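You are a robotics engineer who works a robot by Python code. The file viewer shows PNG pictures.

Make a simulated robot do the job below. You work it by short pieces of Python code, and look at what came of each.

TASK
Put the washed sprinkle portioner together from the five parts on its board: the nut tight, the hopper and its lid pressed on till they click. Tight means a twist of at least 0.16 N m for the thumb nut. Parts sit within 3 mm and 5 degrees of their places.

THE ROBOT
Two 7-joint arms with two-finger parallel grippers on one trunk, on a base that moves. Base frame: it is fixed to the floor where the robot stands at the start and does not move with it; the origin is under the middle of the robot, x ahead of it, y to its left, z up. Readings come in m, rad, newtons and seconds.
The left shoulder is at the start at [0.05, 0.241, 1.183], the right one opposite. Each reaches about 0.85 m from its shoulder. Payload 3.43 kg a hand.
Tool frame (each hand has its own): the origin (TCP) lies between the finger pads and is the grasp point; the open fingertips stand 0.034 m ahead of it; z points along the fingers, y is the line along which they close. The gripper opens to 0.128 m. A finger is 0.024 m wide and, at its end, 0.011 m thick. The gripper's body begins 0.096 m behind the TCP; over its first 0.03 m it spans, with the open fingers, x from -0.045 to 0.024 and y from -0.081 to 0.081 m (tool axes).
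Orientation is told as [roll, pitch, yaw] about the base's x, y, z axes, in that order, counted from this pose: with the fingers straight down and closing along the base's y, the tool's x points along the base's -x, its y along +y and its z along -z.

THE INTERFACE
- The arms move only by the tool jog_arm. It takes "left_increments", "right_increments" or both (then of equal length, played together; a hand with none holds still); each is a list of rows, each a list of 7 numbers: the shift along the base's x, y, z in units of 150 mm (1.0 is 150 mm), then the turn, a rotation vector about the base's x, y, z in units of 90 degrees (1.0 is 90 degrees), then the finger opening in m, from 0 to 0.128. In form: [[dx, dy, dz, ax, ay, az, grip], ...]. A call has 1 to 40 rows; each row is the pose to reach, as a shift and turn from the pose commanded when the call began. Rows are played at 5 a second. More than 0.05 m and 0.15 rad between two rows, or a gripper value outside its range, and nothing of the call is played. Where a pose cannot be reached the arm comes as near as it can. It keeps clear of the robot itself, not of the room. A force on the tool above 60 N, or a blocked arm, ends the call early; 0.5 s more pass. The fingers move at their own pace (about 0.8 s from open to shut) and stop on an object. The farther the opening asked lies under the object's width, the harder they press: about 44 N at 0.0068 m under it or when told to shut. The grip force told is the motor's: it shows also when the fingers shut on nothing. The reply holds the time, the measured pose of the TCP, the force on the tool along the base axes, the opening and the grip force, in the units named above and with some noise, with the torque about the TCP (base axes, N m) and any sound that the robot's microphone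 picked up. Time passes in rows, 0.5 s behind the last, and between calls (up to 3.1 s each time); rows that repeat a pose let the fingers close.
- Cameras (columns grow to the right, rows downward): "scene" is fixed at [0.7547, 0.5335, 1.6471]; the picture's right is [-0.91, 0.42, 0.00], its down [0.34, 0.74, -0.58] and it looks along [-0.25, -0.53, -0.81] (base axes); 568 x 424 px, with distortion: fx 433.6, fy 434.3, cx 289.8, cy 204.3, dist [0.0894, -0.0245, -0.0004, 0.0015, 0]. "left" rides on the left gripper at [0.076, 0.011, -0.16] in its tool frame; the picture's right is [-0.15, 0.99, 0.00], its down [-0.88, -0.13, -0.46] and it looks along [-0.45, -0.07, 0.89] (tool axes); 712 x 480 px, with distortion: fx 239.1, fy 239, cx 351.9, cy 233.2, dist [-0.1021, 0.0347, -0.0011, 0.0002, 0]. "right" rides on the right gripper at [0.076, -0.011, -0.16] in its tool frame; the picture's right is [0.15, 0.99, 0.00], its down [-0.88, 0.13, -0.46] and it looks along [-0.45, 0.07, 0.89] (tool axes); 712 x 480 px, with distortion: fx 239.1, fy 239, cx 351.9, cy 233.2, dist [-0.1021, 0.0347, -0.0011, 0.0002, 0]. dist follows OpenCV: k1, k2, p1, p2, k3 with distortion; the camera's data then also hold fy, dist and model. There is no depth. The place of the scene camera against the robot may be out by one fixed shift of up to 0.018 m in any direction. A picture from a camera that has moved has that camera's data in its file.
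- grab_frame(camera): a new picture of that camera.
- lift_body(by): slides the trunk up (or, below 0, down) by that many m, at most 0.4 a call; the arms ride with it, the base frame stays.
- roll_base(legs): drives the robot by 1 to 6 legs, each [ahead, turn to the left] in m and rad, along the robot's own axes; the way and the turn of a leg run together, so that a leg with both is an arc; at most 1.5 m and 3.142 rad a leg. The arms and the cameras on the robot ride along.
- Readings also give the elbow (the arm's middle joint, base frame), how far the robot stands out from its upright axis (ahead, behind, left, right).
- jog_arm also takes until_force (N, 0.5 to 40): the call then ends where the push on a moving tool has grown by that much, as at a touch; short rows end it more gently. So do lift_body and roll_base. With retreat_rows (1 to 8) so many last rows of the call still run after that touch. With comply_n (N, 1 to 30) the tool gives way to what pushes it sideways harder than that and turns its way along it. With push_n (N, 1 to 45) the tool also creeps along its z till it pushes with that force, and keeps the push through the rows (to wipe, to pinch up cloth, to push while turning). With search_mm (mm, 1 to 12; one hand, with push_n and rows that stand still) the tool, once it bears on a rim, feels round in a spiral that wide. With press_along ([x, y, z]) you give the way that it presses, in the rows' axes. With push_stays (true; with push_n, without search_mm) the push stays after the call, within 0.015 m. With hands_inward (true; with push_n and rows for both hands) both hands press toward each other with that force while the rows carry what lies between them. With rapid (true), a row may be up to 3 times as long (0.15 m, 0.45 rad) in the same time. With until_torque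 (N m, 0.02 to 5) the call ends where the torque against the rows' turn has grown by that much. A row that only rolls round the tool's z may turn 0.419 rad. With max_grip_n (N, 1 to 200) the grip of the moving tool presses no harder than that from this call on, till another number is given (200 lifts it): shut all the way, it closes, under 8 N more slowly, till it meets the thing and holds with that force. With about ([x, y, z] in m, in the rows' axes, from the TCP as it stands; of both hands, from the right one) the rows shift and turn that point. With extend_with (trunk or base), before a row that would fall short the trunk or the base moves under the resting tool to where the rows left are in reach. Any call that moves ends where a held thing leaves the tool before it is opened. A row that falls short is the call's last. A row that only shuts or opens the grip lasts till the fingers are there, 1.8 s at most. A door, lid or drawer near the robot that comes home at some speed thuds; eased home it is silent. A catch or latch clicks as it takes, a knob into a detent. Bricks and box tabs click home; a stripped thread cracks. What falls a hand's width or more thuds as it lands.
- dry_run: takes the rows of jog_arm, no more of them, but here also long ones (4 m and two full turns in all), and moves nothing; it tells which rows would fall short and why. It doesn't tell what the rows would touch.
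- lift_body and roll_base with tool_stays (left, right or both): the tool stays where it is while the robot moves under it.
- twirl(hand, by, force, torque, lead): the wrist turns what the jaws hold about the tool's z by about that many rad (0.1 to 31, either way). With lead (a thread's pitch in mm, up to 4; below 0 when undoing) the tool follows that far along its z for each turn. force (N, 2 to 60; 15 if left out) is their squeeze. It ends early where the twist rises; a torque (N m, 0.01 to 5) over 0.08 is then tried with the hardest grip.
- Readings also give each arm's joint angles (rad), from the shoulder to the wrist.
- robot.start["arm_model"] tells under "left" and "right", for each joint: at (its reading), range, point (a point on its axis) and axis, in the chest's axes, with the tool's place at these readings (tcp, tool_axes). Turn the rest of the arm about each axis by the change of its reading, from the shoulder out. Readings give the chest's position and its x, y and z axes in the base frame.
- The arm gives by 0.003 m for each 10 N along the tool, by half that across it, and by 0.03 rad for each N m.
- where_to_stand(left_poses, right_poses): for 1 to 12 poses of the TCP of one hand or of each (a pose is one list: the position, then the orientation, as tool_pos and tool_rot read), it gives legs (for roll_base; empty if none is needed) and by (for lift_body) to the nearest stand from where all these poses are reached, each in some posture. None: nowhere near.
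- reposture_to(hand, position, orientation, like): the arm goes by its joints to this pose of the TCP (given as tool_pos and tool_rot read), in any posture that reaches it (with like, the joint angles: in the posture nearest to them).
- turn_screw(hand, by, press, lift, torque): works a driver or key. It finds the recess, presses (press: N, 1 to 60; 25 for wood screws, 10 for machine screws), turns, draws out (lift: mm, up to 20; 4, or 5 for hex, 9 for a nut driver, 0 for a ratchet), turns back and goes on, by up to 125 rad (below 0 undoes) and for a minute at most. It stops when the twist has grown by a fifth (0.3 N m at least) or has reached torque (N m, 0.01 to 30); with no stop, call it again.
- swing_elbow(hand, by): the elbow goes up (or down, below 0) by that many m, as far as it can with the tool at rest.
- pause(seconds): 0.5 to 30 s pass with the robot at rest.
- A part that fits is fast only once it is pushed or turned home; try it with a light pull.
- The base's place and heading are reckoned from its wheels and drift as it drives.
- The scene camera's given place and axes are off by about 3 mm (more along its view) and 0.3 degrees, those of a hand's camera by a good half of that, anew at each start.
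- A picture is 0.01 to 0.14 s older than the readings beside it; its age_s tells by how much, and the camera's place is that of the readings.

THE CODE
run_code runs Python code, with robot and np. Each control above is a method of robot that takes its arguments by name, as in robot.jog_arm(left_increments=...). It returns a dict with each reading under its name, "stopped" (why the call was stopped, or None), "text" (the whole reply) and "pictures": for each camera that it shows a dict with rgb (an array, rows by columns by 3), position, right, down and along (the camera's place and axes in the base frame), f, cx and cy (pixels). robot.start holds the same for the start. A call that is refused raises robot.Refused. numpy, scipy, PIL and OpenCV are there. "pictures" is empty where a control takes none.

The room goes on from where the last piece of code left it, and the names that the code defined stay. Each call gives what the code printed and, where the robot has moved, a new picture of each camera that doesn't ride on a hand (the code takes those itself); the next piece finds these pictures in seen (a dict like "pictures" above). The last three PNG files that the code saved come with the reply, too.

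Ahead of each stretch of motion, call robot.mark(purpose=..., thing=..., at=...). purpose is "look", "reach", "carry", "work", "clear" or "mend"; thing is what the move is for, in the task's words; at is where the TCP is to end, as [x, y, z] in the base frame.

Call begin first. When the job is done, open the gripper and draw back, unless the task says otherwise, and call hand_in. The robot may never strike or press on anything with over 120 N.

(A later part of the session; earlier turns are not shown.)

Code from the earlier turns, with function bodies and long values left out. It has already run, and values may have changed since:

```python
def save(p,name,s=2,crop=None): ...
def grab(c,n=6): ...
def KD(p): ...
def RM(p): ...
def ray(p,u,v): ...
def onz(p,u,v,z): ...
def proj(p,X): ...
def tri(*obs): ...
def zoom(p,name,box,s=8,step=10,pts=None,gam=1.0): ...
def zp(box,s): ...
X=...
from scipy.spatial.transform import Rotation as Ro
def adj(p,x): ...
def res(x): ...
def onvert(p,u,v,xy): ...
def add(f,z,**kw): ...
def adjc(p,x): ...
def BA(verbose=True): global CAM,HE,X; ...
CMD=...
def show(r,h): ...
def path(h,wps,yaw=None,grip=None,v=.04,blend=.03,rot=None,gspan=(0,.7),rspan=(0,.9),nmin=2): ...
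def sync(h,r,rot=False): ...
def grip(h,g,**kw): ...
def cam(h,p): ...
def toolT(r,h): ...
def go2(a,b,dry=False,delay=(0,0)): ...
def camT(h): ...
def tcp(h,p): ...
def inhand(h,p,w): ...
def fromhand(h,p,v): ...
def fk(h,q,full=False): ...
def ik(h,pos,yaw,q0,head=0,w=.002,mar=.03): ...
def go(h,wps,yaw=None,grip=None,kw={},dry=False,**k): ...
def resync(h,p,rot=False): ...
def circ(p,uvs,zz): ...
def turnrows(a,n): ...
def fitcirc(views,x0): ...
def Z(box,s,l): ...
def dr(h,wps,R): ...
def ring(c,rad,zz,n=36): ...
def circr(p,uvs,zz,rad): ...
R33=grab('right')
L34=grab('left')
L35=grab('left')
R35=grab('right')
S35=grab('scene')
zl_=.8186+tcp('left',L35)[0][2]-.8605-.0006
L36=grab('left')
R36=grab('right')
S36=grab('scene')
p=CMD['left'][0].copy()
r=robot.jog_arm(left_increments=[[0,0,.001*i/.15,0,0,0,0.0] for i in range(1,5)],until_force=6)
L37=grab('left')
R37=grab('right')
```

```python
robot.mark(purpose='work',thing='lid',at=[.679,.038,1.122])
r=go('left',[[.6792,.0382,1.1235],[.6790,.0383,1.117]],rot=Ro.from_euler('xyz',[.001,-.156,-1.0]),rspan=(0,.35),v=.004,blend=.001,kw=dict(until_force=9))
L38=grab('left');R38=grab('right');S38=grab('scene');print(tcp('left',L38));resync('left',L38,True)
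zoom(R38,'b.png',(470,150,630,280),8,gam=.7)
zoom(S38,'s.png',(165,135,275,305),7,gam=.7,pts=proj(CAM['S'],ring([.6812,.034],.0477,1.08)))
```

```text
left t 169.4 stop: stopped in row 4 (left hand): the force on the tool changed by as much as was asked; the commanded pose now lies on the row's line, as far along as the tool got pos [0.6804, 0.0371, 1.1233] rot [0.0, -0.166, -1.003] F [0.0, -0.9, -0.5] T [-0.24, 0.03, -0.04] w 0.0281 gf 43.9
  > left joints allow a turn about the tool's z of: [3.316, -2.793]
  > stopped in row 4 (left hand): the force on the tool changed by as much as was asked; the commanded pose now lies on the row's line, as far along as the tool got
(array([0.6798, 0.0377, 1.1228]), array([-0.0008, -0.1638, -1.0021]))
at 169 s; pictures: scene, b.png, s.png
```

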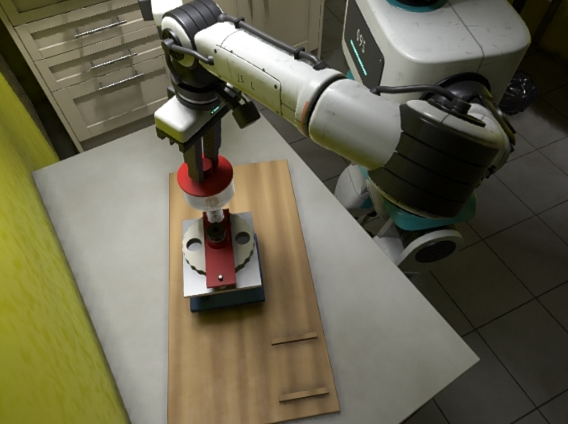

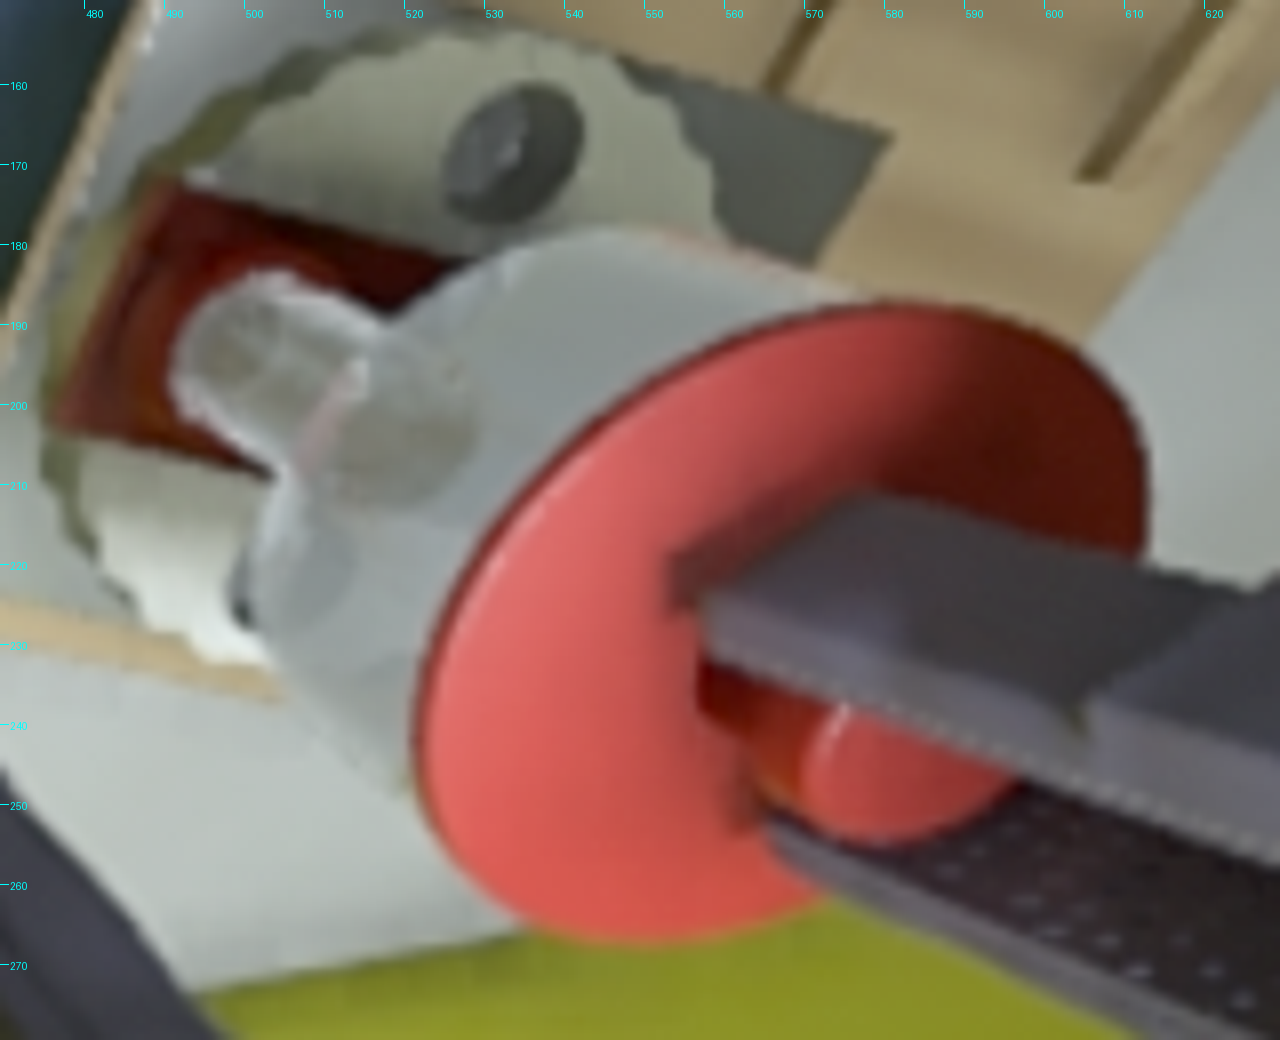

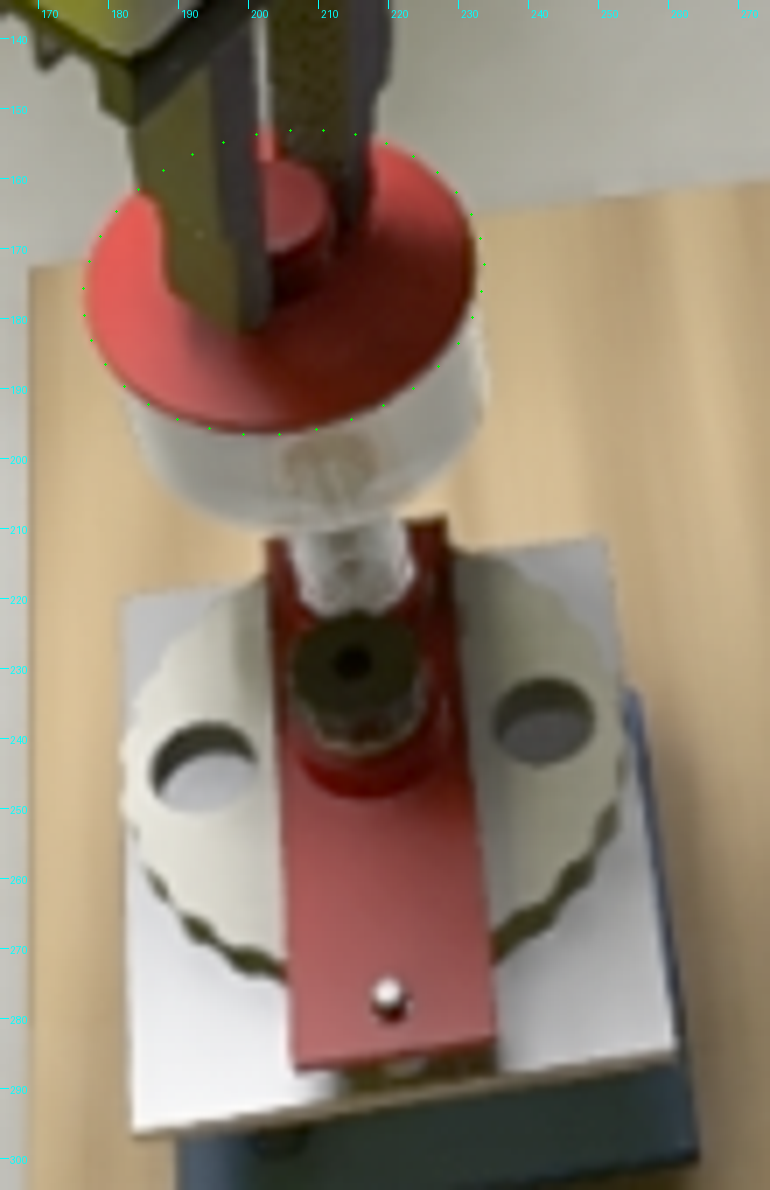

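```python
p=CMD['left'][0].copy()
W=[[p[0]-.005,p[1]+.008,1.175],[.63,.25,1.16]];RE=Ro.from_euler('z',-.6)
go('left',W,rot=RE,dry=True,rspan=(.25,1),blend=.02)
robot.mark(purpose='clear',thing='lid',at=W[-1])
r=grip('left',.06)
r=go('left',W,rot=RE,grip=.08,rspan=(.25,1),blend=.02)
L39=grab('left');R39=grab('right');S39=grab('scene',10)
zoom(R39,'r.png',(450,125,640,285),7,gam=.8,pts=proj(R33,ring([.6815,.0345],.0477,1.08)))
zoom(S39,'s.png',(165,135,275,315),7,gam=.8,pts=proj(CAM['S'],np.r_[ring([.6812,.034],.0477,1.08),[[.6812,.034,1.1065]],[X[k] for k in('pl1','pl2','pl3','pl4','stud')]]))
save(L39,'l.png',2)
```

```text
every row is in reach
left t 170.2 stop: None pos [0.6803, 0.0377, 1.1239] rot [0.004, -0.158, -1.004] F [-0.2, 0.1, -0.7] T [-0.01, -0.02, 0.0] w 0.0602 gf 0.0
  > left joints allow a turn about the tool's z of: [3.316, -2.793]
left t 172.8 stop: None pos [0.6314, 0.2503, 1.1626] rot [0.003, 0.009, -0.599] F [0.5, 1.0, -0.4] T [0.01, -0.02, -0.02] w 0.0785 gf 0.0
  > left joints allow a turn about the tool's z of: [3.316, -2.967]
at 173 s; pictures: scene, r.png, s.png, l.png
```

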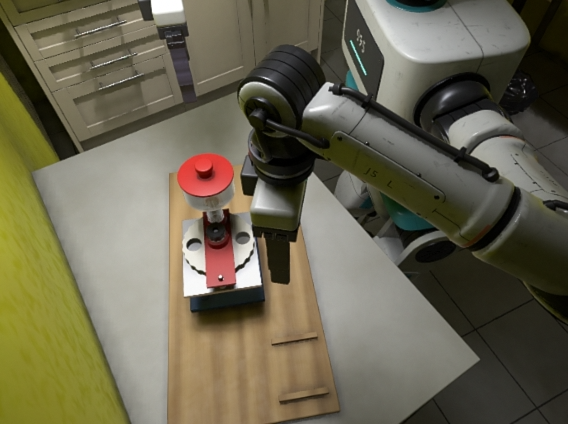

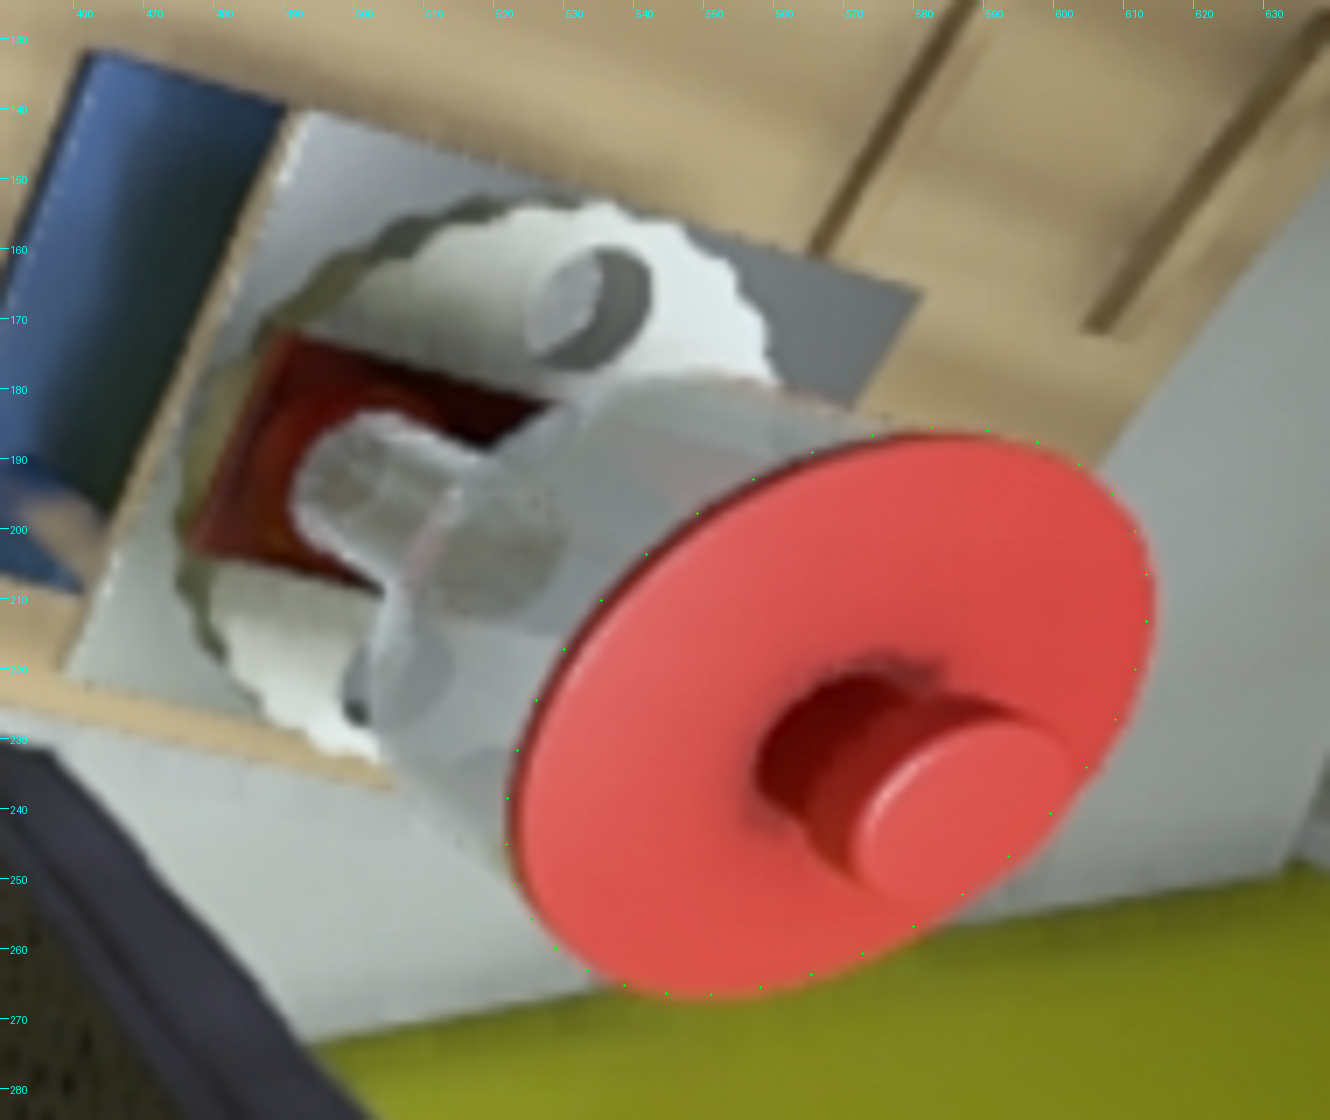

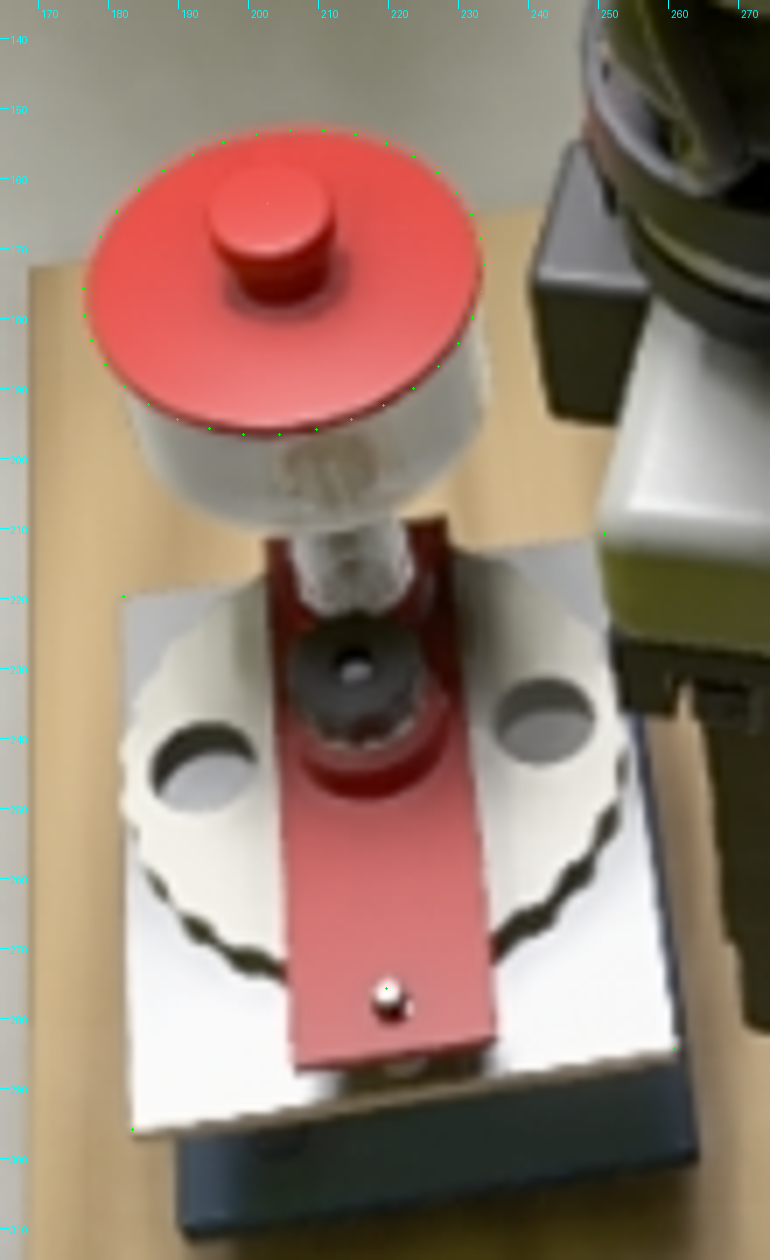

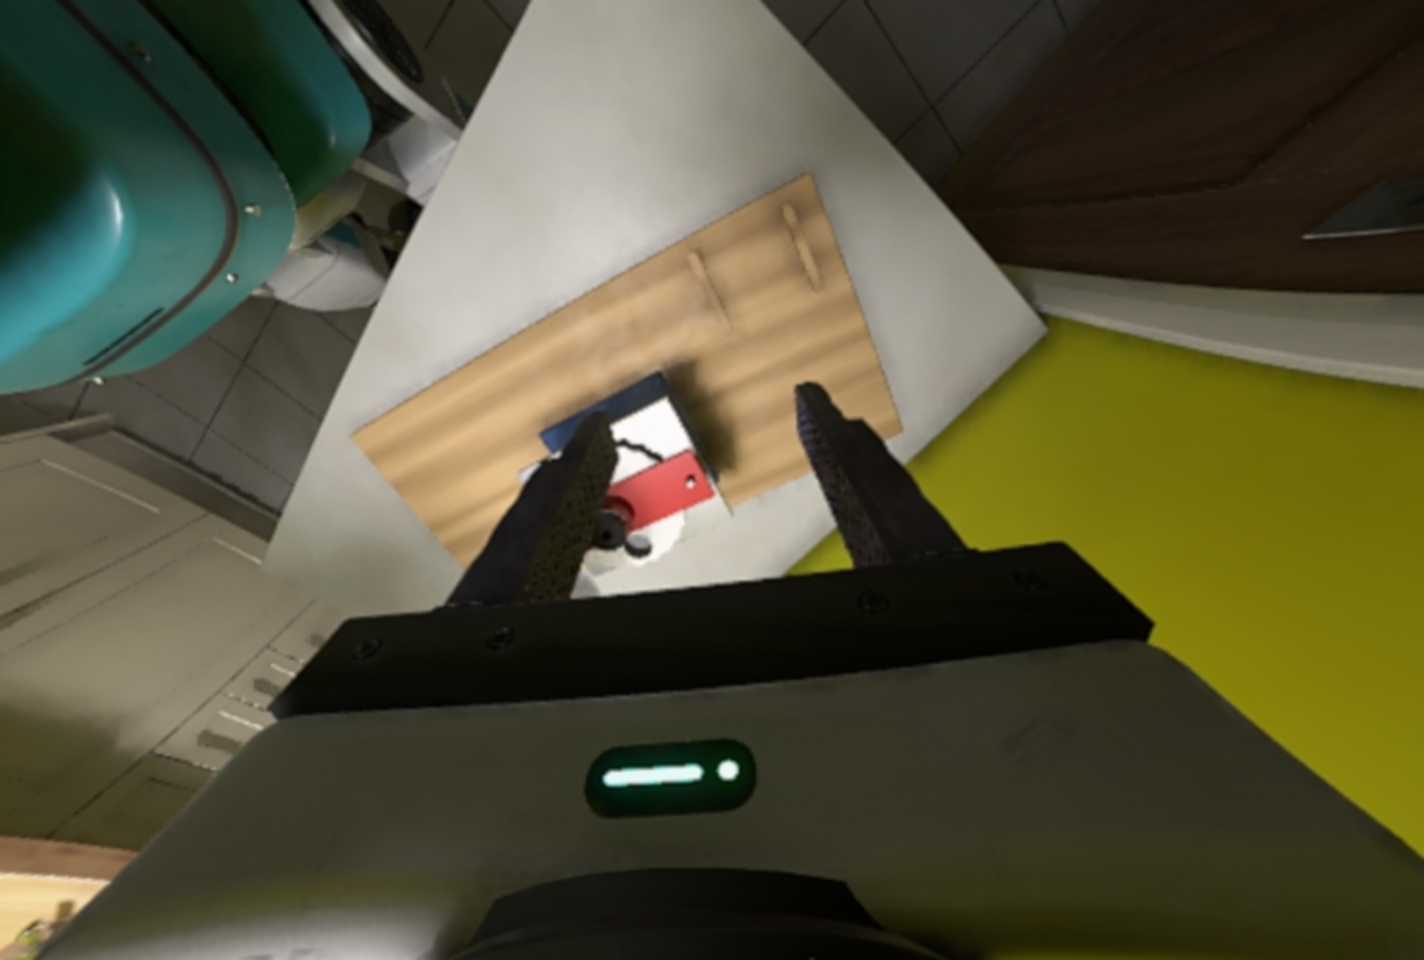

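Request:
hand_in()

```text
Handed in.
```

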